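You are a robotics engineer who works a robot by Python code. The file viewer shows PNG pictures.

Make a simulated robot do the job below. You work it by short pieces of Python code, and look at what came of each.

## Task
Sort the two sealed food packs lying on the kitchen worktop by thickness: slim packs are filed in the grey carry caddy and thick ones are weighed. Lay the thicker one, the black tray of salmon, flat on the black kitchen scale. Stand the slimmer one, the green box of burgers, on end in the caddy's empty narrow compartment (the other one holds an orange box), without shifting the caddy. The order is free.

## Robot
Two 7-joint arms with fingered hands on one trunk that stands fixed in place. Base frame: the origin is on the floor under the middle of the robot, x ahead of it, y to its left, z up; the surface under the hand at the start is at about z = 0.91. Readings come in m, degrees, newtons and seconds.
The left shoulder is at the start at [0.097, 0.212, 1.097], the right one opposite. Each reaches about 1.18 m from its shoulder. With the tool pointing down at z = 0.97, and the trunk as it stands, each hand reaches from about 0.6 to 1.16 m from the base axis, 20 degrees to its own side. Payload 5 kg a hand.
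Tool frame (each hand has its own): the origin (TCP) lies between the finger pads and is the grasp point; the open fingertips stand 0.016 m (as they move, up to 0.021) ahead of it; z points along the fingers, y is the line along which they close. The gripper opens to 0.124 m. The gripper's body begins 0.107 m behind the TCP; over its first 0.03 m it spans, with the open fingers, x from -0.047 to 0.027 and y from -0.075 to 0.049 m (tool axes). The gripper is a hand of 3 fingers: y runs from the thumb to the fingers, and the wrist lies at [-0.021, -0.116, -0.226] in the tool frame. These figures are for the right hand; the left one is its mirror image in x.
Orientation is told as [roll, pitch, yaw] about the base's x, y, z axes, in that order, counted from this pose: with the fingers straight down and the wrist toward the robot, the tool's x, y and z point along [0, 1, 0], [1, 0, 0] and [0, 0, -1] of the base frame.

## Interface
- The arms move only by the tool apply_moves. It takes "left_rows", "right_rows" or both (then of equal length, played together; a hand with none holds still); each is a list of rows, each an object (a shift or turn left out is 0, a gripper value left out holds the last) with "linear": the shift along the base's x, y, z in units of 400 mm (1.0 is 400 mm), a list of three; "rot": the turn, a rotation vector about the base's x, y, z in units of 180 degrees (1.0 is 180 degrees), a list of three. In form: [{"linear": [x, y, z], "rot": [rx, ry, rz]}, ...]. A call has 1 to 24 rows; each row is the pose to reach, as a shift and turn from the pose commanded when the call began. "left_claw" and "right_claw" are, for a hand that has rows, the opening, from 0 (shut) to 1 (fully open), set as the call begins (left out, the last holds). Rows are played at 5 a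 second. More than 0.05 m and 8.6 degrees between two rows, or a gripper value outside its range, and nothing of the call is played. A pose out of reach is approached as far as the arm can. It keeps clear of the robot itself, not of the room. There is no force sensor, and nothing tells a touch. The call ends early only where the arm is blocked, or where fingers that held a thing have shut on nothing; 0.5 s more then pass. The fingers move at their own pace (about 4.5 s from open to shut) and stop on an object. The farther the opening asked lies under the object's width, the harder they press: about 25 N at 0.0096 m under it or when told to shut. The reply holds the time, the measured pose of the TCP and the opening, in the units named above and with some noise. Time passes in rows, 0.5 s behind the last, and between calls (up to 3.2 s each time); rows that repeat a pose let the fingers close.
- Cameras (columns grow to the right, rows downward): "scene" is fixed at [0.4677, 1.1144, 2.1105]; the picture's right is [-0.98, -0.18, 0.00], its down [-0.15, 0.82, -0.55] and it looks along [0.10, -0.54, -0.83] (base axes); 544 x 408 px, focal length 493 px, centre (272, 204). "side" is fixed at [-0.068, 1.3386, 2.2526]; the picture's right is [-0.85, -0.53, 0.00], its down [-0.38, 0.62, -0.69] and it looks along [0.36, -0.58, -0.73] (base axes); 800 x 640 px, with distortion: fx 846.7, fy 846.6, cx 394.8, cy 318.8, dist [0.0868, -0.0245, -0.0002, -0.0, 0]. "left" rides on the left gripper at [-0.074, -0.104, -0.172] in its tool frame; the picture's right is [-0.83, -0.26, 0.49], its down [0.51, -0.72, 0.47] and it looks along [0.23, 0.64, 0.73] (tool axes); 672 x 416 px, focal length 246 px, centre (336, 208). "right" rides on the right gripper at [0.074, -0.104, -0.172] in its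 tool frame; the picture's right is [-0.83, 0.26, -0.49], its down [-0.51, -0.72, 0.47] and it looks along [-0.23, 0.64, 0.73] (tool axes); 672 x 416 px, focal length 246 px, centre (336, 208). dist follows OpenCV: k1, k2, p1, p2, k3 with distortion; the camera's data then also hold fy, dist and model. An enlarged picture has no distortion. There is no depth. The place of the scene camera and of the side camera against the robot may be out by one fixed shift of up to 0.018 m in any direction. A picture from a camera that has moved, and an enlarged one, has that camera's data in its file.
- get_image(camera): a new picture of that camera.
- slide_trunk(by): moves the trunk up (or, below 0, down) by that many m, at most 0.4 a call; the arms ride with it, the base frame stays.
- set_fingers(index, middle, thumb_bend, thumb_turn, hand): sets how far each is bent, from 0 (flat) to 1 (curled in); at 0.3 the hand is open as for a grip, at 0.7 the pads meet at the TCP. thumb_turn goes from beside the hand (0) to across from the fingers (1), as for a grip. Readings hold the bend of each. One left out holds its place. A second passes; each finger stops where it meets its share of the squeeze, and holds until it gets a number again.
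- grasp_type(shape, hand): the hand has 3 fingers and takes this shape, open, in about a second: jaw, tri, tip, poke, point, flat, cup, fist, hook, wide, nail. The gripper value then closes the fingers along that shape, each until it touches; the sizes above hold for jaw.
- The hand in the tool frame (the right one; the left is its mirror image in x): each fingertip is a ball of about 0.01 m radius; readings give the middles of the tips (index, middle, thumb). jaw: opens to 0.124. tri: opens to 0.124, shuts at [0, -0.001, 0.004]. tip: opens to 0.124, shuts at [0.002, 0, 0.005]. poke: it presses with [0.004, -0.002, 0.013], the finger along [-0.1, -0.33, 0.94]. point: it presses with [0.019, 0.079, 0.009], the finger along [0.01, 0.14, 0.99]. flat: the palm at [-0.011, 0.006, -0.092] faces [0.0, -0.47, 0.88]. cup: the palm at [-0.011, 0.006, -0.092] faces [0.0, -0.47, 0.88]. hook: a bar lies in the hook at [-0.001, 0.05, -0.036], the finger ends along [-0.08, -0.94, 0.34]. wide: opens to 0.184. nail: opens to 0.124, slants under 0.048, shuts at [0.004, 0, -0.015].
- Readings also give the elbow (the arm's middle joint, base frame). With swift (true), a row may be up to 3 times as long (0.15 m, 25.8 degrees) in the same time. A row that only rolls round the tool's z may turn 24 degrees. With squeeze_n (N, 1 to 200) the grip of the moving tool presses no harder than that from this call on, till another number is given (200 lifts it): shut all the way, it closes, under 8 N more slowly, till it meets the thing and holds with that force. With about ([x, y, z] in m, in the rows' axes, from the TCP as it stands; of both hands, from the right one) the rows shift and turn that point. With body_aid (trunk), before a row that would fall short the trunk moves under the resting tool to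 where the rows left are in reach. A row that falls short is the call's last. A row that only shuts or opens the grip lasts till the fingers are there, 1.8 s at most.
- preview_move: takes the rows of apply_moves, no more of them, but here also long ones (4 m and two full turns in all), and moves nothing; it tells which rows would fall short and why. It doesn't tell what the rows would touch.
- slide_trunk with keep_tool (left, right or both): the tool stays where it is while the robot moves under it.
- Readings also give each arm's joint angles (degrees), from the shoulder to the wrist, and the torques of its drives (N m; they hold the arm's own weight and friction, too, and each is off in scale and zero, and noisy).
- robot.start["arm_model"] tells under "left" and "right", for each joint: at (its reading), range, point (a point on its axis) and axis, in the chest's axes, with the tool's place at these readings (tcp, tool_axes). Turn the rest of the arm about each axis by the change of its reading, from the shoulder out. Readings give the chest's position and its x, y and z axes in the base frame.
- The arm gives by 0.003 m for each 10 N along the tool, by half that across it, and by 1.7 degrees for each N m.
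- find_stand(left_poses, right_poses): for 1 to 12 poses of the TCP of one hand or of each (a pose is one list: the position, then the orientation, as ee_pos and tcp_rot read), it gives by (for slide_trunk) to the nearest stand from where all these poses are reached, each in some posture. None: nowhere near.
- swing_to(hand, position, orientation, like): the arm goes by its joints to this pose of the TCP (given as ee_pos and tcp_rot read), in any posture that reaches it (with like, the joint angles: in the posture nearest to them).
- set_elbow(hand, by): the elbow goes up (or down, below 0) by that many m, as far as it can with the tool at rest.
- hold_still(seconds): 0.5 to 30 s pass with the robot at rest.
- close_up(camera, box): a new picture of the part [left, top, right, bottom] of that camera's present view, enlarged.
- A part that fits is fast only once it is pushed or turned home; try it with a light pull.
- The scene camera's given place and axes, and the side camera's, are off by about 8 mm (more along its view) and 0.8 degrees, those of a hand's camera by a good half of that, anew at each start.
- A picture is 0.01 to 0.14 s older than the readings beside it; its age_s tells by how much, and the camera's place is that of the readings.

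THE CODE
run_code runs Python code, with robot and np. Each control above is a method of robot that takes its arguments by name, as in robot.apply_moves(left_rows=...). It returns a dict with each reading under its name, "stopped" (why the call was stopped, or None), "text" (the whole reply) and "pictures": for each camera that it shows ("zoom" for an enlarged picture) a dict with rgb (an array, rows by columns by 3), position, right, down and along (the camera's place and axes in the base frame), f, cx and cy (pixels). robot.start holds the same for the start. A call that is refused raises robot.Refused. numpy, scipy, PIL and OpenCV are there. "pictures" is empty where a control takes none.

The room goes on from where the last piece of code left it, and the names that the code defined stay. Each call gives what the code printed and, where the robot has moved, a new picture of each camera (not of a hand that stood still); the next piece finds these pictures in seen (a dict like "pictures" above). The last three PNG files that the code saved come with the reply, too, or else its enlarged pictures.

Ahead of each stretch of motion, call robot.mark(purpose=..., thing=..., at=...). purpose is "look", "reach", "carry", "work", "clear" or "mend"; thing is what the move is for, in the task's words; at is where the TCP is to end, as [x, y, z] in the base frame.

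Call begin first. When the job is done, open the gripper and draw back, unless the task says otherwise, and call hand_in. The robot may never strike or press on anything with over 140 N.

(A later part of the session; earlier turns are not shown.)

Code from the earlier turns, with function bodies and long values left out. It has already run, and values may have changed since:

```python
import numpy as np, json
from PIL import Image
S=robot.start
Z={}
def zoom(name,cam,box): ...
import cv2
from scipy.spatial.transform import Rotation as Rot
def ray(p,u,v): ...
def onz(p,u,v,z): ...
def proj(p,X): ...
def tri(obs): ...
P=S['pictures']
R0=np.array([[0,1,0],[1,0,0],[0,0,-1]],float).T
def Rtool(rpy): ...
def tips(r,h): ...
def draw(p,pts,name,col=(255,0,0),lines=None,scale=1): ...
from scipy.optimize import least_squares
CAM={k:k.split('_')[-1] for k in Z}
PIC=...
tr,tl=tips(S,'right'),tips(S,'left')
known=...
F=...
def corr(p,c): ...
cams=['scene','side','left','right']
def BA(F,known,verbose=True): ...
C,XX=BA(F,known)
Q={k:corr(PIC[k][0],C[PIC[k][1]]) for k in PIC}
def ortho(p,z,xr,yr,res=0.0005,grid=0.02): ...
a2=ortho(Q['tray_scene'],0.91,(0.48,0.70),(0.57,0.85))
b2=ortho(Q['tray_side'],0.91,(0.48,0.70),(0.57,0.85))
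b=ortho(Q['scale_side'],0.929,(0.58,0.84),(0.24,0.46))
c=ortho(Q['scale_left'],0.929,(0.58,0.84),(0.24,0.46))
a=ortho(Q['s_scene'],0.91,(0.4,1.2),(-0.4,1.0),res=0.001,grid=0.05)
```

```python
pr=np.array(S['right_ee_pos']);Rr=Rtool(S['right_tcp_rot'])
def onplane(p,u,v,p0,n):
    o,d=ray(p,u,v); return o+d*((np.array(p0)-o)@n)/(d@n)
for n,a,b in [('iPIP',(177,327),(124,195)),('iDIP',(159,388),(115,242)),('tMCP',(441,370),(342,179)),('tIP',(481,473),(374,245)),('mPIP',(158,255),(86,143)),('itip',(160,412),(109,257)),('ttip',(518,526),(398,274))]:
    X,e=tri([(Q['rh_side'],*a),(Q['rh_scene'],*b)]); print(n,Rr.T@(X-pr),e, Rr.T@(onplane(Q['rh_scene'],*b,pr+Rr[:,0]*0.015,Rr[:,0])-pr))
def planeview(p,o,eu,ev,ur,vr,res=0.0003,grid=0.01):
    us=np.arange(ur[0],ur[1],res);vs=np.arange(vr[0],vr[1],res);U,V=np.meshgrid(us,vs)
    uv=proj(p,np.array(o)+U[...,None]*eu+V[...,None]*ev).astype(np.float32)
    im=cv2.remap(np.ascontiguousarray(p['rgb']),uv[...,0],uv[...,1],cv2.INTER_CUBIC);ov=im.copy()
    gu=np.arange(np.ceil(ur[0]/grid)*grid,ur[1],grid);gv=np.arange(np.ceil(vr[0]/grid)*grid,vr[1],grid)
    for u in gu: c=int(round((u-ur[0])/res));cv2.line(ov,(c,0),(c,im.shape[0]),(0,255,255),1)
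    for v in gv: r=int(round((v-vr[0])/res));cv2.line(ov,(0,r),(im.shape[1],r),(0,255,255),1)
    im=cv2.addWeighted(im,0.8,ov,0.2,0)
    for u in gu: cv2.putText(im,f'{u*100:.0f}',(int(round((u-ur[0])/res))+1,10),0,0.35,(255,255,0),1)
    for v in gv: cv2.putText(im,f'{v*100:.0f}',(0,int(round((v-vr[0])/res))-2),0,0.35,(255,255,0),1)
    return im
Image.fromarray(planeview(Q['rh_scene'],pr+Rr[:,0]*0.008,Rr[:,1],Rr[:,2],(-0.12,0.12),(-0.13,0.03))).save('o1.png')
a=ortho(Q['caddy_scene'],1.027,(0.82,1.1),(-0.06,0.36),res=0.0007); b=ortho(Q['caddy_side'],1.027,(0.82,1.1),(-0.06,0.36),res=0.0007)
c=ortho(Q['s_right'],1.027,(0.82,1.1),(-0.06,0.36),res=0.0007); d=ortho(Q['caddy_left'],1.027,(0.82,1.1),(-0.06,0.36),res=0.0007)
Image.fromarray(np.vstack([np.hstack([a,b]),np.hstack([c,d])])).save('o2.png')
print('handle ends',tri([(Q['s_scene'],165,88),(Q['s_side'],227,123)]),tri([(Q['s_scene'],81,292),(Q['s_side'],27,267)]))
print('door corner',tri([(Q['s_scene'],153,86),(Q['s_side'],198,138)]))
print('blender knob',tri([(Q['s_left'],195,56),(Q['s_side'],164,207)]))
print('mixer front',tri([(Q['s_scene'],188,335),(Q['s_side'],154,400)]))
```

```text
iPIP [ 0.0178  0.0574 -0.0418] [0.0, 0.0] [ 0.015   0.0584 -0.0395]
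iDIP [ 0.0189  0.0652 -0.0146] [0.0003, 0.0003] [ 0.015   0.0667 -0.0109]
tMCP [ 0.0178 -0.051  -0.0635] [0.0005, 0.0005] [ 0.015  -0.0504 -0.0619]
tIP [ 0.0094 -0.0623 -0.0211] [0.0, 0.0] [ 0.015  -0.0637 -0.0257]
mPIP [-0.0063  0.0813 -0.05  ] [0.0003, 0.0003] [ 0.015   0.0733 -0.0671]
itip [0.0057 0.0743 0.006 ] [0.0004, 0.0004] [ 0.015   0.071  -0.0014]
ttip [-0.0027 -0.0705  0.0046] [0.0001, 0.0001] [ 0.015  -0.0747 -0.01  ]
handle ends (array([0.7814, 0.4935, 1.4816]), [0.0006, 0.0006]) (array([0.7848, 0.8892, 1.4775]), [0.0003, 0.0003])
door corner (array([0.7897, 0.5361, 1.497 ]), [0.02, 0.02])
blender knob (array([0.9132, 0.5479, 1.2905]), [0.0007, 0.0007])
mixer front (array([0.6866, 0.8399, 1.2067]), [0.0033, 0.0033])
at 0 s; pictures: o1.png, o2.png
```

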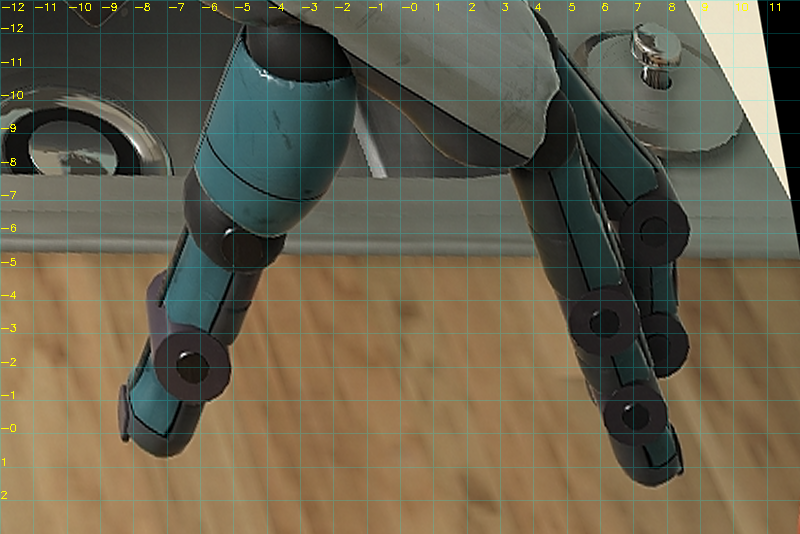

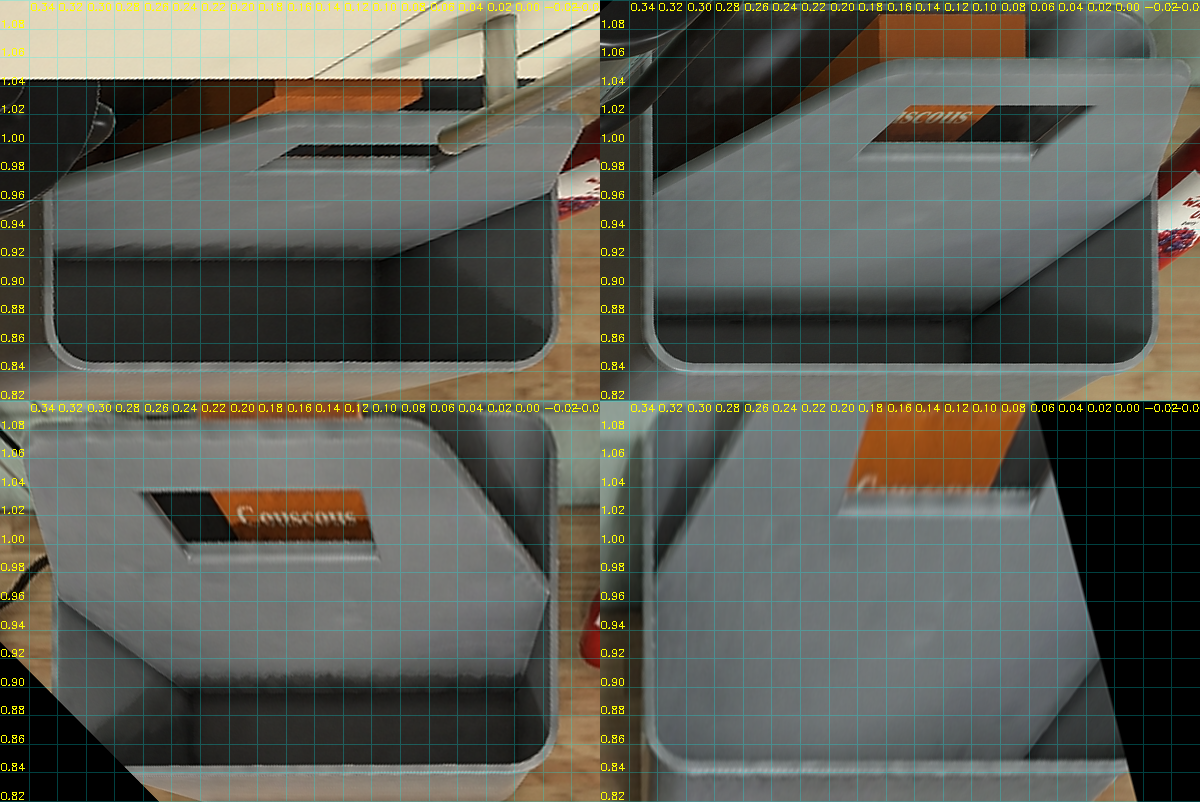

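```python
AM=S['arm_model']
CMD={h:[np.array(S[h+'_ee_pos']),Rtool([0,0,0])] for h in('left','right')}
LAST=S
def rpy(R): return Rot.from_matrix(R@R0.T).as_euler('xyz',degrees=True)
def rows_of(h,poses,check=True):
    p0,Rc=CMD[h]; rows=[];pp,Rp=p0,Rc
    for p,R in poses:
        if check:
            assert np.linalg.norm(p-pp)<0.0499,('step',np.linalg.norm(p-pp))
            assert np.degrees(Rot.from_matrix(R@Rp.T).magnitude())<8.55,('turn',np.degrees(Rot.from_matrix(R@Rp.T).magnitude()))
        rows.append({'linear':((p-p0)/0.4).tolist(),'rot':(Rot.from_matrix(R@Rc.T).as_rotvec()/np.pi).tolist()});pp,Rp=p,R
    return rows
def show(r,h):
    print('t',r['time_s'],'stopped',r['stopped'])
    for k in('ee_pos','tcp_rot','opening','bend','fingertips','joint angles','joint torques','elbow'): print(' ',k,r[h+'_'+k])
    print('  cmd',CMD[h][0],rpy(CMD[h][1]),'chest',r['chest position'])
def play(h,poses,claw=None,**kw):
    global LAST
    a={h+'_rows':rows_of(h,poses)}
    if claw is not None: a[h+'_claw']=claw
    r=robot.apply_moves(**a,**kw); LAST=r
    if r['stopped'] is None: CMD[h]=[np.array(poses[-1][0]),np.array(poses[-1][1])]
    else: CMD[h]=[np.array(r[h+'_ee_pos']),Rtool(r[h+'_tcp_rot'])]; print(r['text'])
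    show(r,h); return r
bc=np.array([0.6885,0.030,0.9275]); ang=np.radians(24.9)
bw=np.array([np.cos(ang),np.sin(ang),0]); be=np.array([np.sin(ang),-np.cos(ang),0]); up=np.array([0,0,1.])
Rg=Rot.from_rotvec(bw*np.radians(30)).as_matrix()@Rtool([0,0,24.9])
pg=bc+be*0.054; pg[2]=0.935
print(Rg,pg,rpy(Rg))
Rf=Rot.from_rotvec(up*(np.pi/2-ang)).as_matrix()@Rot.from_rotvec(-bw*np.pi/2).as_matrix()@Rg
print(Rf,rpy(Rf))
print(robot.preview_move(right_rows=rows_of('right',[(pg+up*0.06,Rg),(pg,Rg),(np.array([0.74,0.1,1.21]),Rf),(np.array([0.9,0.13,1.21]),Rf),(np.array([0.9,0.13,1.06]),Rf)],False))['text'])
robot.mark(purpose='reach',thing='green box of burgers',at=pg.tolist())
r=robot.grasp_type(shape='wide',hand='right'); LAST=r; show(r,'right')
def zq(name,cam,box):
    r=robot.close_up(camera=cam,box=[int(b) for b in box]); p=r['pictures']['zoom']; Z[name]=p; PIC[name]=(p,cam,None); Q[name]=corr(p,C[cam])
    Image.fromarray(p['rgb']).save(name+'.png'); return Q[name]
zq('w_side','side',[335,60,455,160]); zq('w_scene','scene',[175,0,275,75])
Image.fromarray(planeview(Q['w_scene'],pr+Rr[:,0]*0.015,Rr[:,1],Rr[:,2],(-0.13,0.13),(-0.13,0.03))).save('o1.png')
```

```text
[[-0.3646  0.907  -0.2105]
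 [ 0.7855  0.421   0.4535]
 [ 0.5     0.     -0.866 ]] [ 0.7112 -0.019   0.935 ] [30.   0.  24.9]
[[-0.5    0.     0.866]
 [-0.     1.    -0.   ]
 [-0.866  0.    -0.5  ]] [-60.   0.  90.]
right hand would fall short: row 3, 4, 5 (row 3: joint 1, 7 at its end (1 is at the shoulder); short by 0.022 m and 8.0 degrees; another posture of the arm reaches the last pose; with body_aid the robot looks for a place from which the rows are in reach)
right fingertips at the last pose, as now bent (base frame): [[0.899, 0.201, 1.051], [0.913, 0.202, 1.072], [0.902, 0.058, 1.06]]
t 0.9 stopped None
  ee_pos [0.8308, -0.0487, 1.1437]
  tcp_rot [0.0, 0.0, 0.1]
  opening 0.1827
  bend [0.15, 0.17, 0.0, 1.0]
  fingertips [[0.0088, 0.1013, -0.0199], [-0.0154, 0.1015, -0.0166], [-0.0002, -0.1024, -0.0181]]
  joint angles [134.6, 29.6, -68.7, 92.1, -114.0, 96.8, -123.6]
  joint torques [44.08, -1.36, 15.24, -1.33, -0.91, -0.83, 0.34]
  elbow [0.523, -0.4193, 1.1758]
  cmd [ 0.8307 -0.0485  1.1436] [0. 0. 0.] chest [0.0803, 0.0001, 1.1089]
at 1 s; pictures: scene, right, side, w_side.png, w_scene.png, o1.png
```

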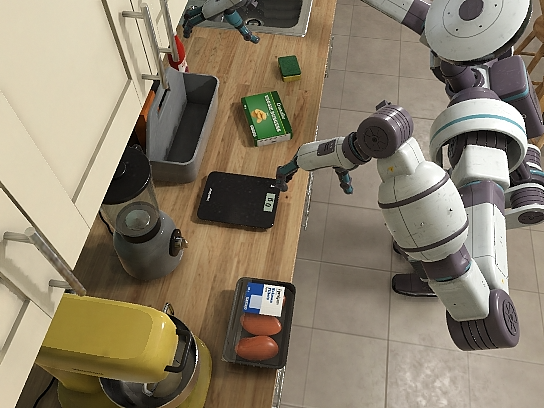

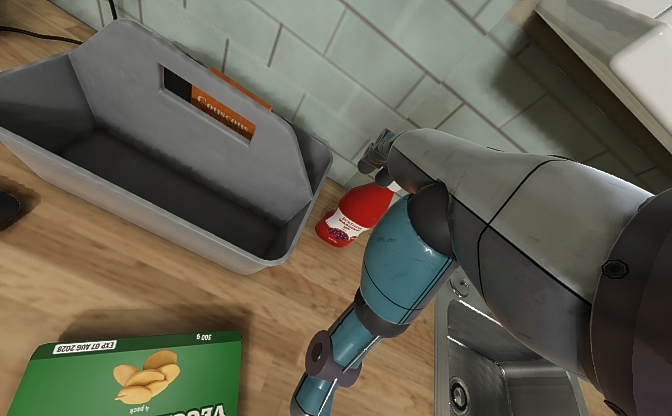

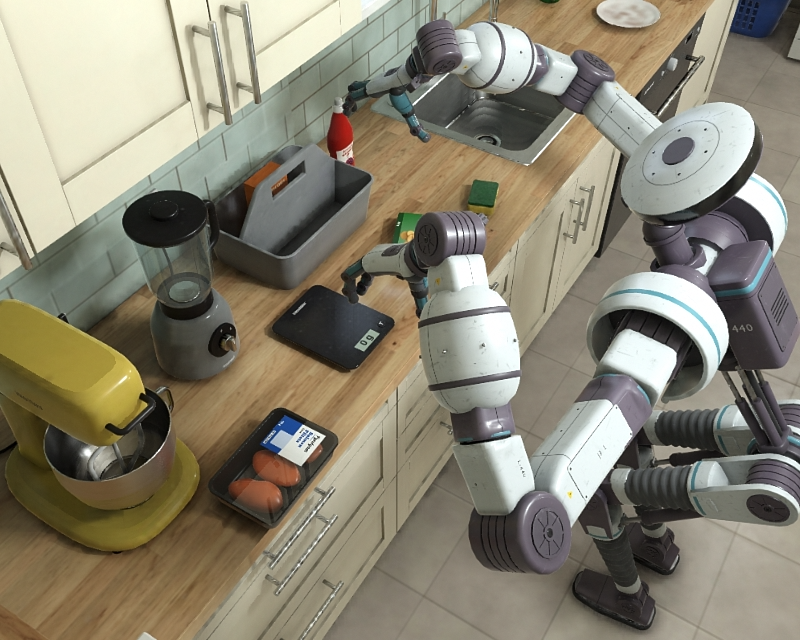

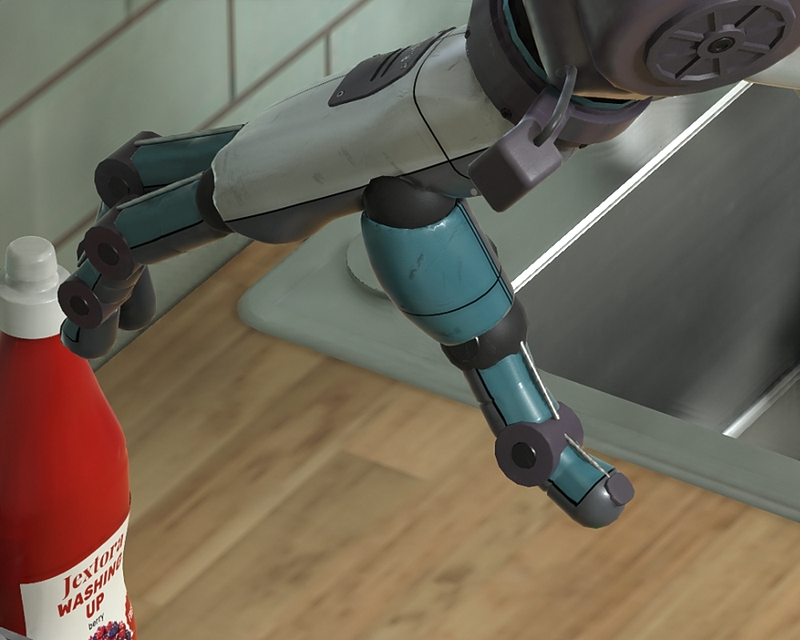

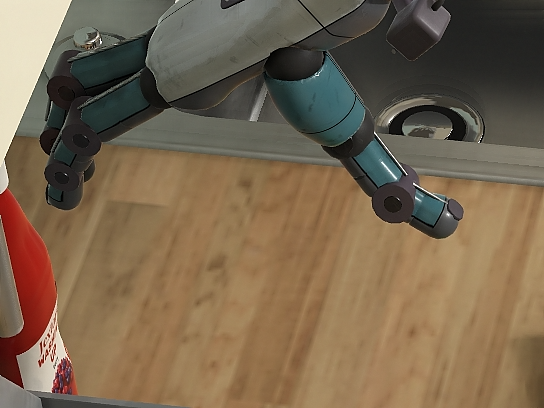

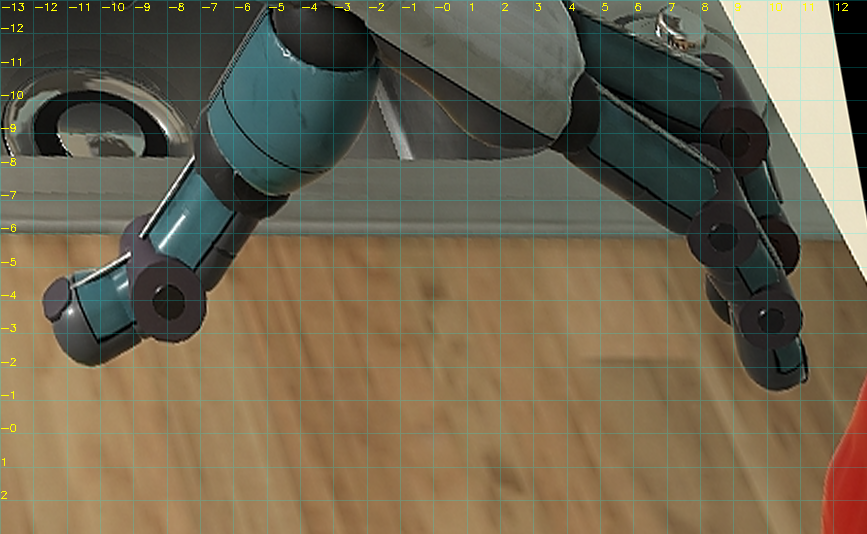

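```python
def chest(r=None):
    r=r or LAST; return np.array(r['chest position']),np.array(r['chest axes']).T
def fk(h,q,ch=None,full=False):
    m=AM[h]; cp,cR=ch or chest(); R=np.eye(3);t=np.zeros(3);pts=[]
    for i in range(7):
        a=np.array(m['axis'][i]);a/=np.linalg.norm(a);p=np.array(m['point'][i]); pts.append(R@p+t)
        Ri=Rot.from_rotvec(a*np.radians(q[i]-m['at'][i])).as_matrix()
        t=R@(p-Ri@p)+t;R=R@Ri
    P_=cp+cR@(R@np.array(m['tcp'])+t); R_=cR@R@np.array(m['tool_axes']).T
    return (P_,R_,np.array(pts)@cR.T+cp) if full else (P_,R_)
def ik(h,p,R,q0,ch=None,w=2e-5,margin=0):
    lim=np.array(AM[h]['range'])
    def f(q):
        P_,R_=fk(h,q,ch); return np.r_[P_-p,0.3*Rot.from_matrix(R_@R.T).as_rotvec(),w*(q-q0)]
    s=least_squares(f,np.clip(q0,lim[:,0]+margin+.01,lim[:,1]-margin-.01),bounds=(lim[:,0]+margin,lim[:,1]-margin),x_scale=50)
    return s.x,np.linalg.norm(s.fun[:6])
print(fk('right',LAST['right_joint angles'],full=True))
def rv(ax,d): return Rot.from_rotvec(np.array(ax,float)*np.radians(d)).as_matrix()
Rg2=Rg@rv([1,0,0],9); Rf2=Rf@rv([1,0,0],9)
print('tips',Rg2@np.array([0,-0.041,0.005]),Rg2@np.array([0,0.101,-0.018]))
rng=np.random.default_rng(0); lim=np.array(AM['right']['range'])
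for nm,p,R in [('grasp',pg-0.03*bw,Rg2),('over',np.array([0.9,0.10,1.21]),Rf2),('in',np.array([0.9,0.10,1.06]),Rf2)]:
    out=[]
    for i in range(25):
        q,e=ik('right',p,R,rng.uniform(lim[:,0],lim[:,1]),w=1e-6,margin=3)
        if e<1e-3: out.append((q,fk('right',q,full=True)[2][3]))
    out.sort(key=lambda a:(a[0][5]>0,a[1][2]))
    print(nm)
    for q,el in out: print('  ',np.round(q),el)
```

```text
(array([ 0.8305, -0.0485,  1.145 ]), array([[-0.0017,  1.    , -0.0005],
       [ 1.    ,  0.0017,  0.    ],
       [ 0.0001, -0.0005, -1.    ]]), array([[ 0.0966, -0.1279,  1.0972],
       [ 0.0966, -0.2116,  1.0972],
       [ 0.2198, -0.2825,  1.1166],
       [ 0.5217, -0.4189,  1.1774],
       [ 0.6048, -0.3186,  1.2429],
       [ 0.7149, -0.0701,  1.3706],
       [ 0.748 , -0.07  ,  1.3266]]))
tips [-0.0371 -0.018   0.0013] [0.0935 0.0423 0.0017]
grasp
   [  78.   13.  -12.  112.   59. -112.   31.] [ 0.4381 -0.3078  0.7744]
   [  81.   22.  -20.  112.   67. -103.   36.] [ 0.4387 -0.3765  0.8042]
   [  82.   24.  -23.  112.   69. -100.   37.] [ 0.4387 -0.3944  0.815 ]
   [ 84.  28. -27. 112.  72. -96.  38.] [ 0.4385 -0.4219  0.8346]
   [ 94.  40. -43. 112.  81. -81.  42.] [ 0.4361 -0.4986  0.9171]
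   [-55. 129.  95. 112.  97. -55.  42.] [ 0.4272 -0.5592  1.0961]
   [-20. 137.  50. 112. 123. -30.  29.] [ 0.414  -0.5186  1.2845]
   [  81.   22.  -21.  112. -113.  103. -144.] [ 0.4387 -0.3777  0.805 ]
   [  96.   42.  -47.  112.  -97.   78. -138.] [ 0.4355 -0.5092  0.9339]
   [  98.   43.  -49.  112.  -96.   76. -138.] [ 0.435  -0.516   0.9459]
   [ 126.   51.  -86.  112.  -83.   54. -138.] [ 0.4269 -0.5594  1.1009]
   [ 132.   51.  -93.  112.  -80.   50. -138.] [ 0.4252 -0.5596  1.1292]
   [ -39.  130.   75.  112.  -75.   44. -140.] [ 0.4221 -0.555   1.1764]
over
   [122.  15. -52.  91.  48. -74. -41.] [ 0.5661 -0.3092  1.0865]
   [126.  18. -58.  91.  51. -70. -38.] [ 0.5612 -0.3292  1.1168]
   [141.  23. -79.  91.  61. -57. -28.] [ 0.5332 -0.3679  1.2201]
   [ 167.   20. -116.   91.   76.  -32.  -14.] [ 0.4531 -0.3433  1.3899]
   [ 104.  -11.  -17.   91. -161.   93.  111.] [ 0.5446 -0.1129  0.957 ]
   [ 104.  -11.  -17.   91. -161.   93.  111.] [ 0.5446 -0.1129  0.957 ]
   [ 126.   18.  -59.   91. -129.   70.  143.] [ 0.561  -0.3299  1.118 ]
   [ 136.   22.  -73.   91. -122.   61.  149.] [ 0.544  -0.3598  1.1866]
   [ 167.   20. -116.   91. -104.   32.  166.] [ 0.4531 -0.3433  1.3899]
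in
   [ 87. -13. -16.  98.  12. -86. -77.] [ 0.4787 -0.0917  0.8332]
   [ 87. -12. -18.  98.  13. -86. -75.] [ 0.4837 -0.1053  0.8346]
   [ 93.   1. -30.  98.  23. -81. -61.] [ 0.5152 -0.1998  0.8633]
   [ 99.   9. -40.  98.  30. -77. -51.] [ 0.5328 -0.2638  0.9046]
   [ 99.  10. -41.  98.  31. -76. -50.] [ 0.5342 -0.2697  0.9097]
   [126.  25. -78.  98.  46. -56. -23.] [ 0.5446 -0.3828  1.1066]
   [ 167.   14. -133.   98.   41.  -23.   27.] [ 0.4659 -0.3016  1.3899]
   [ 101.   12.  -44.   98. -147.   74.  133.] [ 0.5379 -0.2857  0.9245]
   [ 109.   18.  -56.   98. -142.   68.  142.] [ 0.5464 -0.334   0.9843]
   [ 112.   20.  -60.   98. -140.   66.  145.] [ 0.5477 -0.3477  1.0076]
at 1 s; pictures: none, as the robot has not moved
```

```python
HP=np.array([[0.009,0.101,-0.02],[-0.015,0.101,-0.017],[0,-0.102,-0.018],[0.074,-0.104,-0.172],[-0.015,0.10,-0.07]])
# grasp: finger tip centres 0.014 beyond the far side face
fm=np.array([-0.0033,0.1014,-0.018])
pg2=bc+be*0.054+bw*(0.061+0.014)-Rg2@fm
pg2[2]+=0.9235-(pg2+Rg2@HP[1])[2]
print('pg2',pg2,rpy(Rg2),'\n',pg2+HP@Rg2.T, pg2+Rg2@np.array([0,-0.041,0.005]))
q0=np.array(LAST['right_joint angles'])
for back in (0.10,0.14):
  ppre=pg2-Rg[:,2]*back
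  for qq in ([126,51,-86,112,97,-54,42],[140,48,-95,112,100,-54,42]):
    q1,e=ik('right',ppre,Rg2,np.array(qq,float)); print(back,ppre,np.round(q1),e)
    for s in np.linspace(0,1,9):
        P_,R_,pts=fk('right',q0+(q1-q0)*s,full=True); H=P_+HP@R_.T
        d=(ppre-pr)/np.linalg.norm(ppre-pr); t=np.clip((P_-pr)@d,0,np.linalg.norm(ppre-pr))
        print(f'  {s:.2f}',P_,'dev %.3f'%np.linalg.norm(P_-pr-t*d),'tip',H[0],'thumb',H[2],'cam',H[3],'el',pts[3])
```

```text
pg2 [ 0.6843 -0.0273  0.9301] [30.3083  7.7862 29.4279] 
 [[ 0.7751  0.0213  0.9381]
 [ 0.7828  0.0036  0.9235]
 [ 0.6025 -0.0838  0.9594]
 [ 0.6277 -0.0855  1.1284]
 [ 0.8005 -0.0171  0.969 ]] [ 0.6471 -0.0453  0.9314]
0.1 [ 0.7053 -0.0726  1.0167] [130.  52. -82. 107. 106. -62.  37.] 2.0750857921816174e-06
  0.00 [ 0.8305 -0.0485  1.145 ] dev 0.001 tip [ 0.9315 -0.0394  1.165 ] thumb [ 0.7285 -0.0487  1.1631] cam [0.7265 0.0253 1.3171] el [ 0.5217 -0.4189  1.1774]
  0.12 [0.7644 0.0617 1.154 ] dev 0.127 tip [0.8673 0.0656 1.1447] thumb [0.6724 0.044  1.1981] cam [0.7223 0.019  1.3596] el [ 0.5121 -0.4396  1.1711]
  0.25 [0.7116 0.124  1.2357] dev 0.229 tip [0.7975 0.1337 1.1791] thumb [0.6466 0.0841 1.3058] cam [ 0.7531 -0.0222  1.3866] el [ 0.5014 -0.4599  1.1647]
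  0.38 [0.7248 0.1218 1.3356] dev 0.278 tip [0.7619 0.1573 1.2459] thumb [0.7028 0.0535 1.4103] cam [ 0.7999 -0.0774  1.3591] el [ 0.4897 -0.4796  1.1584]
  0.50 [0.8006 0.0716 1.3788] dev 0.266 tip [0.7774 0.1412 1.306 ] thumb [ 0.8159 -0.0215  1.4214] cam [ 0.8171 -0.1179  1.2803] el [ 0.4769 -0.4987  1.1523]
  0.62 [0.8817 0.0081 1.3269] dev 0.199 tip [0.8323 0.0985 1.3183] thumb [ 0.8993 -0.0934  1.3158] cam [ 0.7794 -0.1307  1.1998] el [ 0.4632 -0.5171  1.1462]
  0.75 [ 0.9026 -0.0393  1.2054] dev 0.095 tip [0.8861 0.0474 1.2592] thumb [ 0.8811 -0.1299  1.16  ] cam [ 0.7105 -0.1258  1.1671] el [ 0.4484 -0.5348  1.1403]
  0.88 [ 0.8359 -0.062   1.0813] dev 0.048 tip [0.8853 0.0049 1.1427] thumb [ 0.7662 -0.1331  1.0529] cam [ 0.6589 -0.1226  1.1855] el [ 0.4328 -0.5517  1.1346]
  1.00 [ 0.7053 -0.0726  1.0167] dev 0.000 tip [ 0.7962 -0.0241  1.0247] thumb [ 0.6236 -0.1292  1.046 ] cam [ 0.6488 -0.1309  1.215 ] el [ 0.4162 -0.5679  1.1291]
0.1 [ 0.7053 -0.0726  1.0167] [138.  52. -92. 107. 110. -57.  35.] 2.332691288560757e-06
  0.00 [ 0.8305 -0.0485  1.145 ] dev 0.001 tip [ 0.9315 -0.0394  1.165 ] thumb [ 0.7285 -0.0487  1.1631] cam [0.7265 0.0253 1.3171] el [ 0.5217 -0.4189  1.1774]
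  0.12 [0.762  0.0593 1.1509] dev 0.125 tip [0.8648 0.0632 1.141 ] thumb [0.6703 0.0425 1.196 ] cam [0.7212 0.0217 1.3578] el [ 0.5109 -0.4397  1.1773]
  0.25 [0.7068 0.1233 1.2266] dev 0.227 tip [0.7922 0.1314 1.169 ] thumb [0.6428 0.086  1.299 ] cam [ 0.7511 -0.0153  1.3838] el [ 0.4991 -0.46    1.1768]
  0.38 [0.7175 0.1278 1.3225] dev 0.276 tip [0.7533 0.1588 1.2306] thumb [0.6974 0.0636 1.4013] cam [ 0.7974 -0.0678  1.3574] el [ 0.4864 -0.4798  1.176 ]
  0.50 [0.7915 0.0846 1.3664] dev 0.263 tip [0.766  0.1486 1.2894] thumb [ 0.8101 -0.005   1.4149] cam [ 0.8147 -0.1101  1.2802] el [ 0.4727 -0.4991  1.1747]
  0.62 [0.8729 0.0225 1.3188] dev 0.194 tip [0.8199 0.1101 1.3047] thumb [ 0.8947 -0.0787  1.3136] cam [ 0.7771 -0.1276  1.1997] el [ 0.4581 -0.5177  1.173 ]
  0.75 [ 0.896  -0.0301  1.2014] dev 0.089 tip [0.8756 0.0581 1.2512] thumb [ 0.8786 -0.1234  1.1599] cam [ 0.7078 -0.1261  1.1659] el [ 0.4426 -0.5356  1.1709]
  0.88 [ 0.8324 -0.0597  1.0796] dev 0.046 tip [0.8794 0.0099 1.1398] thumb [ 0.7649 -0.1335  1.0525] cam [ 0.6565 -0.123   1.1841] el [ 0.4262 -0.5528  1.1683]
  1.00 [ 0.7053 -0.0726  1.0167] dev 0.000 tip [ 0.7962 -0.0241  1.0247] thumb [ 0.6236 -0.1292  1.046 ] cam [ 0.6488 -0.1309  1.215 ] el [ 0.409  -0.5692  1.1654]
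0.14 [ 0.7137 -0.0908  1.0514] [132.  52. -80. 104. 109. -65.  34.] 2.8030730710850334e-06
  0.00 [ 0.8305 -0.0485  1.145 ] dev 0.001 tip [ 0.9315 -0.0394  1.165 ] thumb [ 0.7285 -0.0487  1.1631] cam [0.7265 0.0253 1.3171] el [ 0.5217 -0.4189  1.1774]
  0.12 [0.7659 0.062  1.1605] dev 0.129 tip [0.8688 0.0661 1.1518] thumb [0.6737 0.0436 1.204 ] cam [0.7229 0.0166 1.3654] el [ 0.5116 -0.4399  1.1728]
  0.25 [0.7157 0.122  1.251 ] dev 0.232 tip [0.8023 0.1327 1.1956] thumb [0.6497 0.0807 1.3193] cam [ 0.7546 -0.0286  1.3983] el [ 0.5005 -0.4604  1.1681]
  0.38 [0.7332 0.1136 1.3587] dev 0.286 tip [0.7725 0.1515 1.2709] thumb [0.7083 0.0431 1.4304] cam [ 0.8029 -0.0882  1.3755] el [ 0.4884 -0.4803  1.1634]
  0.50 [0.8131 0.0549 1.4056] dev 0.282 tip [0.7943 0.1281 1.3351] thumb [ 0.8235 -0.0404  1.445 ] cam [ 0.8221 -0.1315  1.3005] el [ 0.4753 -0.4995  1.1587]
  0.62 [ 0.8964 -0.0153  1.3538] dev 0.223 tip [0.8527 0.0781 1.3469] thumb [ 0.9078 -0.1174  1.3405] cam [ 0.7867 -0.1448  1.2231] el [ 0.4612 -0.5181  1.154 ]
  0.75 [ 0.9164 -0.0643  1.2317] dev 0.124 tip [0.905  0.0231 1.2858] thumb [ 0.8898 -0.1534  1.1861] cam [ 0.7196 -0.1397  1.1936] el [ 0.4461 -0.536   1.1493]
  0.88 [ 0.8469 -0.0838  1.1098] dev 0.048 tip [ 0.8988 -0.0181  1.1704] thumb [ 0.7747 -0.1529  1.0825] cam [ 0.6685 -0.1377  1.2154] el [ 0.4301 -0.5531  1.1447]
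  1.00 [ 0.7137 -0.0908  1.0514] dev 0.000 tip [ 0.8046 -0.0422  1.0593] thumb [ 0.632  -0.1473  1.0806] cam [ 0.6572 -0.149   1.2496] el [ 0.4133 -0.5693  1.1401]
0.14 [ 0.7137 -0.0908  1.0514] [140.  53. -90. 104. 113. -60.  32.] 3.0027613864149163e-06
  0.00 [ 0.8305 -0.0485  1.145 ] dev 0.001 tip [ 0.9315 -0.0394  1.165 ] thumb [ 0.7285 -0.0487  1.1631] cam [0.7265 0.0253 1.3171] el [ 0.5217 -0.4189  1.1774]
  0.12 [0.7635 0.0596 1.1573] dev 0.127 tip [0.8664 0.0637 1.1479] thumb [0.6716 0.042  1.2018] cam [0.7218 0.0191 1.3635] el [ 0.5104 -0.44    1.1789]
  0.25 [0.7113 0.1215 1.2419] dev 0.230 tip [0.7974 0.1307 1.1855] thumb [0.6461 0.0826 1.3124] cam [ 0.7528 -0.0219  1.3955] el [ 0.4981 -0.4607  1.1799]
  0.38 [0.7265 0.12   1.3458] dev 0.283 tip [0.7646 0.1536 1.2558] thumb [0.7035 0.0532 1.4216] cam [ 0.8007 -0.079   1.374 ] el [ 0.4848 -0.4808  1.1804]
  0.50 [0.8053 0.068  1.3939] dev 0.277 tip [0.7842 0.136  1.319 ] thumb [ 0.8185 -0.0242  1.4391] cam [ 0.82   -0.1242  1.3006] el [ 0.4705 -0.5003  1.1803]
  0.62 [ 0.889  -0.0014  1.3463] dev 0.216 tip [0.842  0.0898 1.3338] thumb [ 0.9042 -0.1036  1.339 ] cam [ 0.7847 -0.1422  1.2231] el [ 0.4553 -0.5192  1.1798]
  0.75 [ 0.911  -0.0559  1.2279] dev 0.117 tip [0.896  0.0333 1.2779] thumb [ 0.8879 -0.1479  1.1864] cam [ 0.7173 -0.1402  1.1922] el [ 0.4392 -0.5373  1.1787]
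  0.88 [ 0.844  -0.0823  1.1081] dev 0.047 tip [ 0.8937 -0.0137  1.1673] thumb [ 0.7738 -0.1539  1.082 ] cam [ 0.6663 -0.1381  1.2139] el [ 0.4222 -0.5547  1.177 ]
  1.00 [ 0.7137 -0.0908  1.0514] dev 0.000 tip [ 0.8046 -0.0422  1.0593] thumb [ 0.632  -0.1473  1.0806] cam [ 0.6572 -0.149   1.2496] el [ 0.4045 -0.5712  1.1747]
at 1 s; pictures: none, as the robot has not moved
```

```python
HL=HP*np.array([-1,1,1]); fml=fm*np.array([-1,1,1])
el_=-be
RgL0=rv(bw,-30)@Rtool([0,0,24.9]); RgL=RgL0@rv([1,0,0],9)
pgL=bc+el_*0.054+bw*(0.061+0.014)-RgL@fml
pgL[2]+=0.9235-(pgL+RgL@HL[1])[2]
print(pgL,rpy(RgL),'\n',pgL+HL@RgL.T,pgL+RgL@np.array([0,-0.041,0.005]))
# box frame: columns = width axis, long axis (to the gripped end), face normal
Rb0=np.stack([bw,el_,up],1); print(np.linalg.det(Rb0))
HB=np.array([0.061,0.092,0.0175])
rel_p=Rb0.T@(pgL-bc); rel_R=Rb0.T@RgL
def tcp_from_box(c,Rb): return c+Rb@rel_p,Rb@rel_R
def boxR(pitch,yaw): return rv(up,yaw)@rv(bw,pitch)@Rb0
edge_l=np.array([0,-HB[1],-HB[2]]); edge0=bc+Rb0@edge_l
def pose_edge(E,pitch,yaw):
    Rb=boxR(pitch,yaw); return tcp_from_box(np.array(E)-Rb@edge_l,Rb)
print(boxR(90,-114.9),edge0)
from scipy.spatial.transform import Slerp
def interp(a,b,n):
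    sl=Slerp([0,1],Rot.from_matrix([a[1],b[1]])); return [(a[0]+(b[0]-a[0])*s,sl(s).as_matrix()) for s in np.linspace(0,1,n+1)[1:]]
W=[tuple(CMD['left']),(pgL-RgL0[:,2]*0.08,RgL),(pgL,RgL),pose_edge(edge0+[0,0,0.005],40,0),pose_edge(edge0+[0,0.1,0.08],70,-55),pose_edge([0.79,0.18,1.06],90,-114.9),pose_edge([0.92,0.18,1.06],90,-114.9),pose_edge([0.92,0.18,0.915],90,-114.9)]
q=np.array(LAST['left_joint angles'])
for a,b in zip(W[:-1],W[1:]):
    for p,R in interp(a,b,4):
        q,e=ik('left',p,R,q)
    pts=fk('left',q,full=True)[2]; print(p,rpy(R).round(),np.round(q),round(e,4),'el',pts[3],'wr',pts[5],'cam',p+R@HL[3])
print(robot.preview_move(left_rows=rows_of('left',W[1:],False))['text'])
```

```text
[0.642  0.0637 0.9301] [-30.3083   7.7862  20.3721] 
 [[0.7378 0.1018 0.9381]
 [0.7292 0.1191 0.9235]
 [0.5461 0.0378 0.9594]
 [0.561  0.0581 1.1284]
 [0.7248 0.146  0.969 ]] [0.6043 0.047  0.9314]
1.0000000000000002
[[ 0.  0. -1.]
 [-1. -0. -0.]
 [-0.  1.  0.]] [ 0.7272 -0.0534  0.91  ]
[0.6252 0.1    0.9994] [-30.   8.  20.] [ -3. 128.  47. 136.  72. -51. 122.] 0.0 el [0.3111 0.5745 1.3267] wr [0.495  0.1928 1.1973] cam [0.5442 0.0944 1.1976]
[0.642  0.0637 0.9301] [-30.   8.  20.] [-13. 134.  48. 135.  59. -50. 133.] 0.0 el [0.3776 0.5378 1.3093] wr [0.5118 0.1565 1.1281] cam [0.561  0.0581 1.1284]
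[0.6615 0.0218 1.0218] [10.  9. 26.] [ -36.  147.   90.  115.   83. -105.  100.] 0.032 el [0.4954 0.4422 1.2314] wr [0.5888 0.0103 1.2628] cam [ 0.637  -0.1055  1.1923]
[0.7179 0.0863 1.1305] [ 40.   7. -24.] [ -29.  147.   90.  113.   68. -100.   34.] 0.0062 el [0.4759 0.4422 1.2795] wr [0.5777 0.0138 1.3285] cam [ 0.5639 -0.0283  1.2255]
[0.7699 0.208  1.2022] [ 60.   4. -82.] [-33. 117.  97. 118.  80. -51. -42.] 0.0 el [0.3254 0.623  1.1908] wr [0.5719 0.287  1.3411] cam [0.5716 0.2838 1.2312]
[0.8999 0.208  1.2022] [ 60.   4. -82.] [-37. 127.  96.  98.  84. -47. -53.] 0.0 el [0.3963 0.5731 1.1962] wr [0.7019 0.287  1.3411] cam [0.7016 0.2838 1.2312]
[0.8999 0.208  1.0572] [ 60.   4. -82.] [-46. 123.  92. 105.  70. -37. -46.] 0.0 el [0.386  0.5922 1.1384] wr [0.7019 0.287  1.1961] cam [0.7016 0.2838 1.0862]
left hand would fall short: row 3, 4, 5 (row 3: joint 2 at its end (1 is at the shoulder); short by 0.022 m and 8.0 degrees; another posture of the arm reaches the last pose; with body_aid the robot looks for a place from which the rows are in reach)
left fingertips at the last pose, as now bent (base frame): [[0.907, 0.138, 1.042], [0.921, 0.138, 1.063], [0.891, 0.279, 1.062]]
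at 1 s; pictures: scene, side
```

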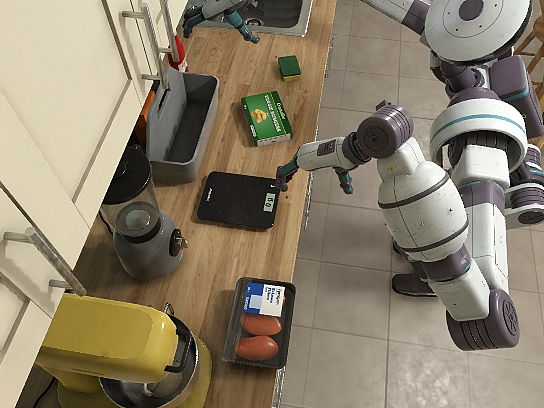

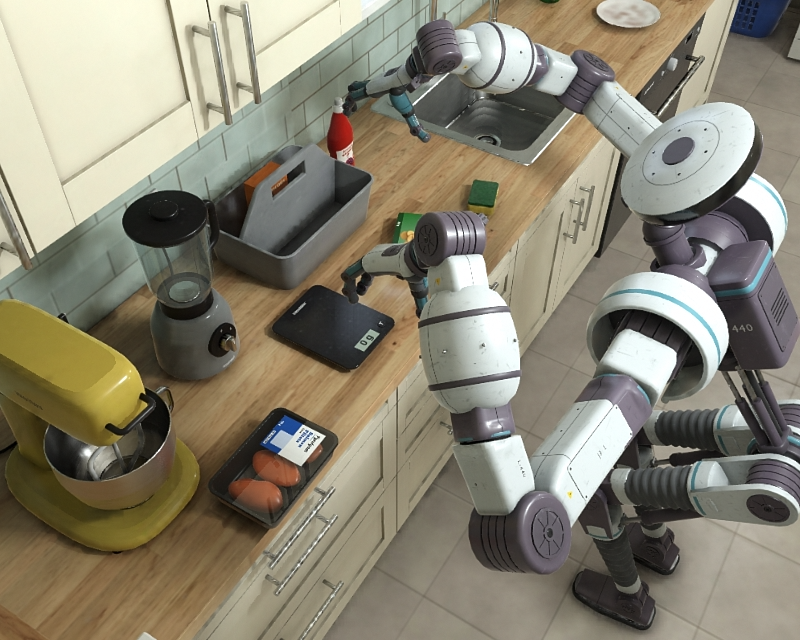

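```python
from scipy.interpolate import CubicSpline, PchipInterpolator
def ease(n): 
    s=np.linspace(0,1,n+1)[1:]; return 0.5-0.5*np.cos(np.pi*s)
def bez(pts,s):
    pts=[np.array(p,float) for p in pts]
    while len(pts)>1: pts=[a+(b-a)*s for a,b in zip(pts[:-1],pts[1:])]
    return pts[0]
def curve(h,ctrl,R1,n,rend=1.0,rstart=0.0):
    p0,Ra=CMD[h]; sl=Slerp([0,1],Rot.from_matrix([Ra,R1]))
    return [(bez([p0]+list(ctrl),s),sl(np.clip((s-rstart)/(rend-rstart),0,1)).as_matrix()) for s in ease(n)]
Rt=Rtool([0,0,1.0])@rv([1,0,0],8)
idx=np.array([0.6565+0.012,0.710-0.009+0.0015,0.953])
pt=idx-Rt@HL[0]; print(pt,rpy(Rt),pt+HL@Rt.T,pt+Rt@np.array([0,-0.072,0.002]))
hov=pt+[0.006,0,0.055]
path=curve('left',[hov+[0,0,0.12],hov],Rt,14)
pv=robot.preview_move(left_rows=rows_of('left',path+[(pt,Rt),(pt+[0,0,0.07],Rt),(pt+[0.137,-0.36,0.07],Rt),(pt+[0.137,-0.36,0.019],Rt)],False)); print(pv['text'])
if 'short' not in pv['text'].split('\n')[0] or 'no row' in pv['text']:
    robot.mark(purpose='reach',thing='black tray of salmon',at=pt.tolist())
    LAST=robot.grasp_type(shape='wide',hand='left')
    play('left',path)
```

```text
[0.5656 0.7097 0.9473] [0. 8. 1.] [[0.6685 0.7025 0.953 ]
 [0.6677 0.7265 0.95  ]
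 [0.4671 0.708  0.9793]
 [0.4878 0.6343 1.1321]
 [0.674  0.7266 1.0027]] [0.494  0.7085 0.9553]
every row is in reach
left fingertips at the last pose, as now bent (base frame): [[0.771, 0.341, 0.952], [0.771, 0.366, 0.951], [0.63, 0.348, 0.974]]
t 5.0 stopped None
  ee_pos [0.5709, 0.7099, 1.0023]
  tcp_rot [0.0, 8.0, 0.9]
  opening 0.1834
  bend [0.15, 0.16, 0.0, 1.0]
  fingertips [[-0.009, 0.101, -0.0191], [0.0155, 0.1012, -0.0181], [0.0002, -0.1032, -0.0204]]
  joint angles [31.6, 76.0, 37.8, 97.0, 78.4, -95.1, -0.8]
  joint torques [15.39, 43.25, 15.61, 5.71, 0.2, 1.0, -0.1]
  elbow [0.121, 0.6809, 0.9996]
  cmd [0.5716 0.7097 1.0023] [0. 8. 1.] chest [0.0807, -0.0, 1.1064]
at 5 s; pictures: scene, left, side
```

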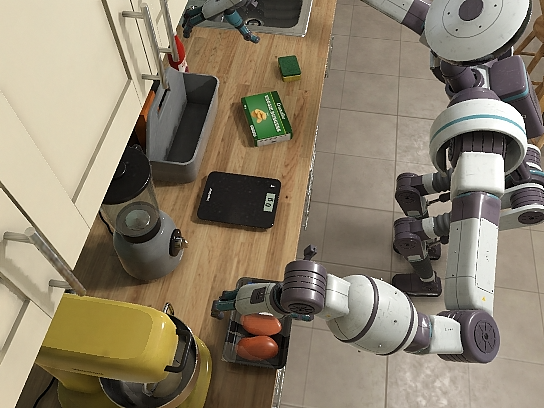

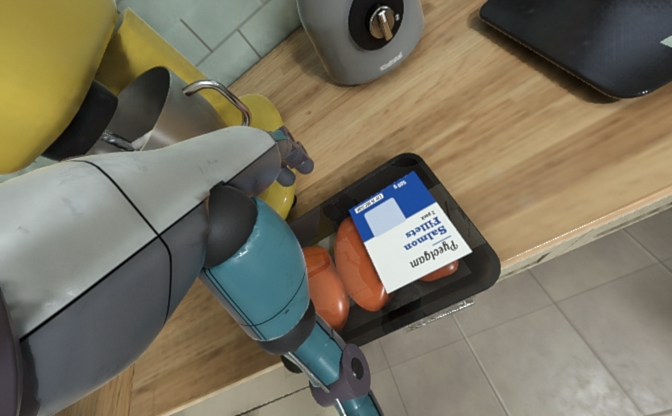

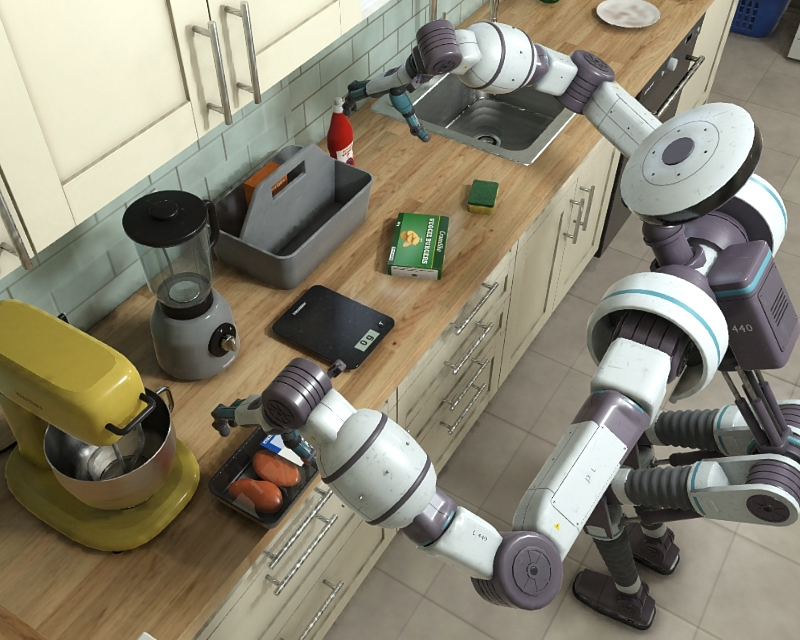

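```python
zq('h1_left','left',[260,120,520,340])
zq('h1_side','side',[195,385,355,535])
zq('box_side','side',[370,200,470,290])
for k in('h1_left','h1_side'):
    print(k,proj(Q[k],[XX[n] for n in('l1','l2','l3','l4')]),proj(Q[k],tips(LAST,'left')))
print(proj(Q['box_side'],[XX[n] for n in('b1','b2','b3','by1','by2','b2b','b3b')]))
```

```text
h1_left [[379.156   99.2207]
 [483.7231 252.6368]
 [327.1557 330.1335]
 [252.4404 174.3215]] [[175.3661  87.1389]
 [141.4324 112.0058]
 [285.5485 569.2459]]
h1_side [[442.4217 130.7969]
 [614.9103 219.1949]
 [511.1961 348.0124]
 [334.6121 252.1661]] [[223.1373 158.1184]
 [186.2096 199.6218]
 [599.039  346.4747]]
[[248.3727  85.5807]
 [171.4309 451.2196]
 [551.142  489.2154]
 [537.854  110.8988]
 [480.8413 485.1576]
 [173.2132 529.5561]
 [545.7343 567.4866]]
at 5 s; pictures: h1_left.png, h1_side.png, box_side.png
```

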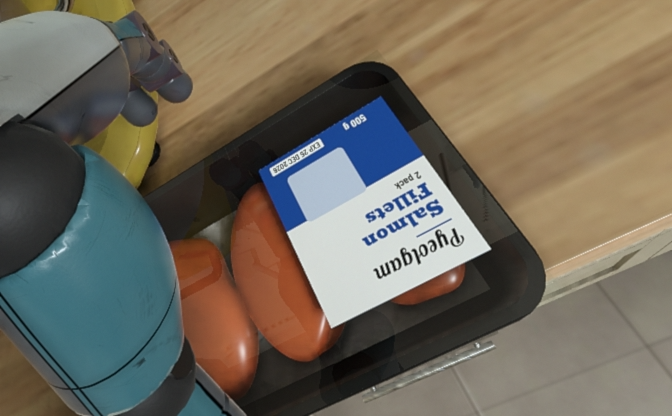

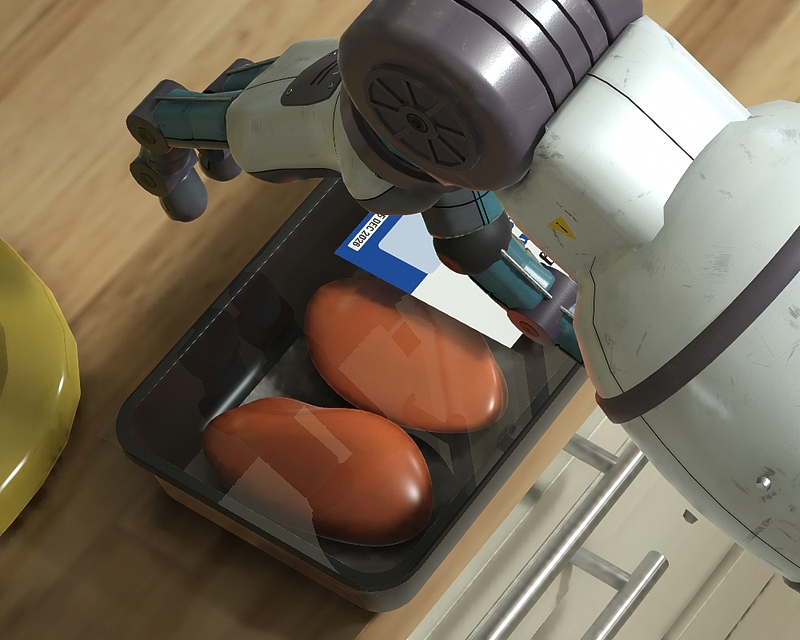

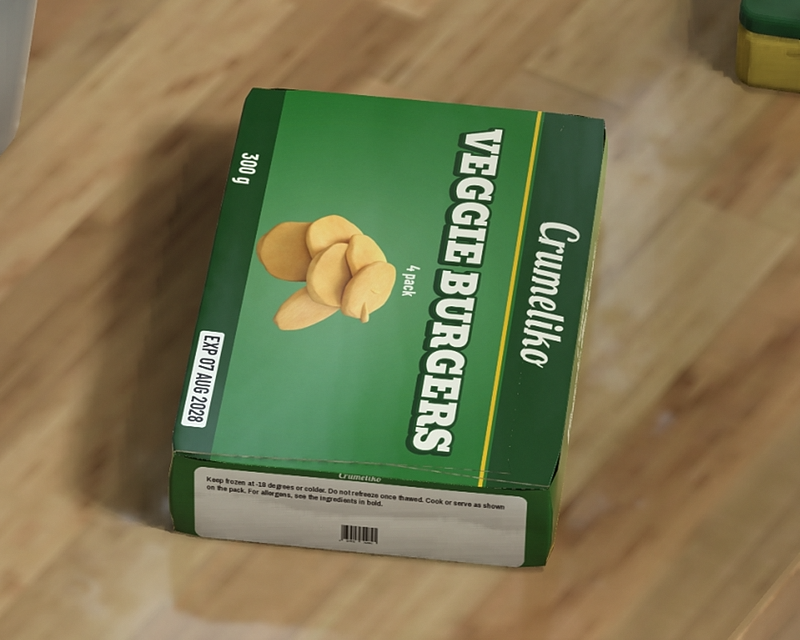

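```python
for n,uv in zip(('l1','l2','l3','l4'),[(382,96),(491,249),(332,328),(259,169)]): F[n].append(('h1_left',*uv))
for n,uv in {'by1':(540,112),'by2':(482,485),'bexp':(203,379),'b300':(246,168),'b2':(173,451),'b3':(553,488),'b2b':(174,529),'b3b':(546,567)}.items(): F[n].append(('box_side',*uv))
tl2=tips(LAST,'left')
known+=[('h1_left',175,86,tl2[0]),('h1_left',140,109,tl2[1]),('h1_side',184,198,tl2[1]),('h1_side',221,158,tl2[0])]
C,XX=BA(F,known)
Q={k:corr(PIC[k][0],C[PIC[k][1]]) for k in PIC}
zt=np.mean([XX[n][2] for n in('l1','l2','l3','l4')]);print(zt)
Image.fromarray(np.hstack([ortho(Q[k],zt,(0.48,0.70),(0.57,0.85)) for k in('tray_scene','h1_left')])).save('o1.png')
```

```text
scene [-0.0113 -0.006   0.0093] [-0.3839  0.2786  0.9669]
side [-0.0003 -0.0031  0.0119] [ 0.2935 -0.2273 -0.766 ]
left [-0.0009  0.0016  0.0066] [-0.0096  0.1364  0.1032]
right [-0.0004  0.0025 -0.002 ] [-0.166  -0.1126 -0.0723]
b1 [ 0.781  -0.0273  0.9464]
b2 [0.7045 0.1398 0.9457]
b3 [0.5942 0.0895 0.946 ]
by1 [ 0.6921 -0.0696  0.9457]
by2 [0.6137 0.1003 0.946 ]
b2b [0.7029 0.1413 0.9137]
b3b [0.5951 0.0885 0.9104]
bexp [0.7143 0.1063 0.9465]
b300 [0.7594 0.0096 0.9463]
l1 [0.6319 0.6119 0.9561]
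l2 [0.5377 0.6112 0.9593]
l3 [0.5362 0.6883 0.9586]
l4 [0.6294 0.69   0.9586]
d1 [0.6349 0.3175 0.928 ]
d2 [0.611  0.3177 0.9292]
d3 [0.6102 0.3785 0.93  ]
d4 [0.6343 0.3786 0.9296]
T [0.6229 0.2931 0.9314]
knot [0.5776 0.3112 0.9123]
hex [0.7983 0.3493 0.9288]
slot_bl [0.9659 0.2084 1.0586]
slot_br [0.9656 0.0887 1.0581]
div_r [ 0.9637 -0.0242  1.0289]
div_l [0.9646 0.3208 1.0259]
big div_l caddy_left [0.7201 3.4808]
big known lh_scene [-1.4606 -4.1376]
big known scale_side [-4.1479 -1.0838]
0.9581646803347076
at 5 s; pictures: o1.png
```

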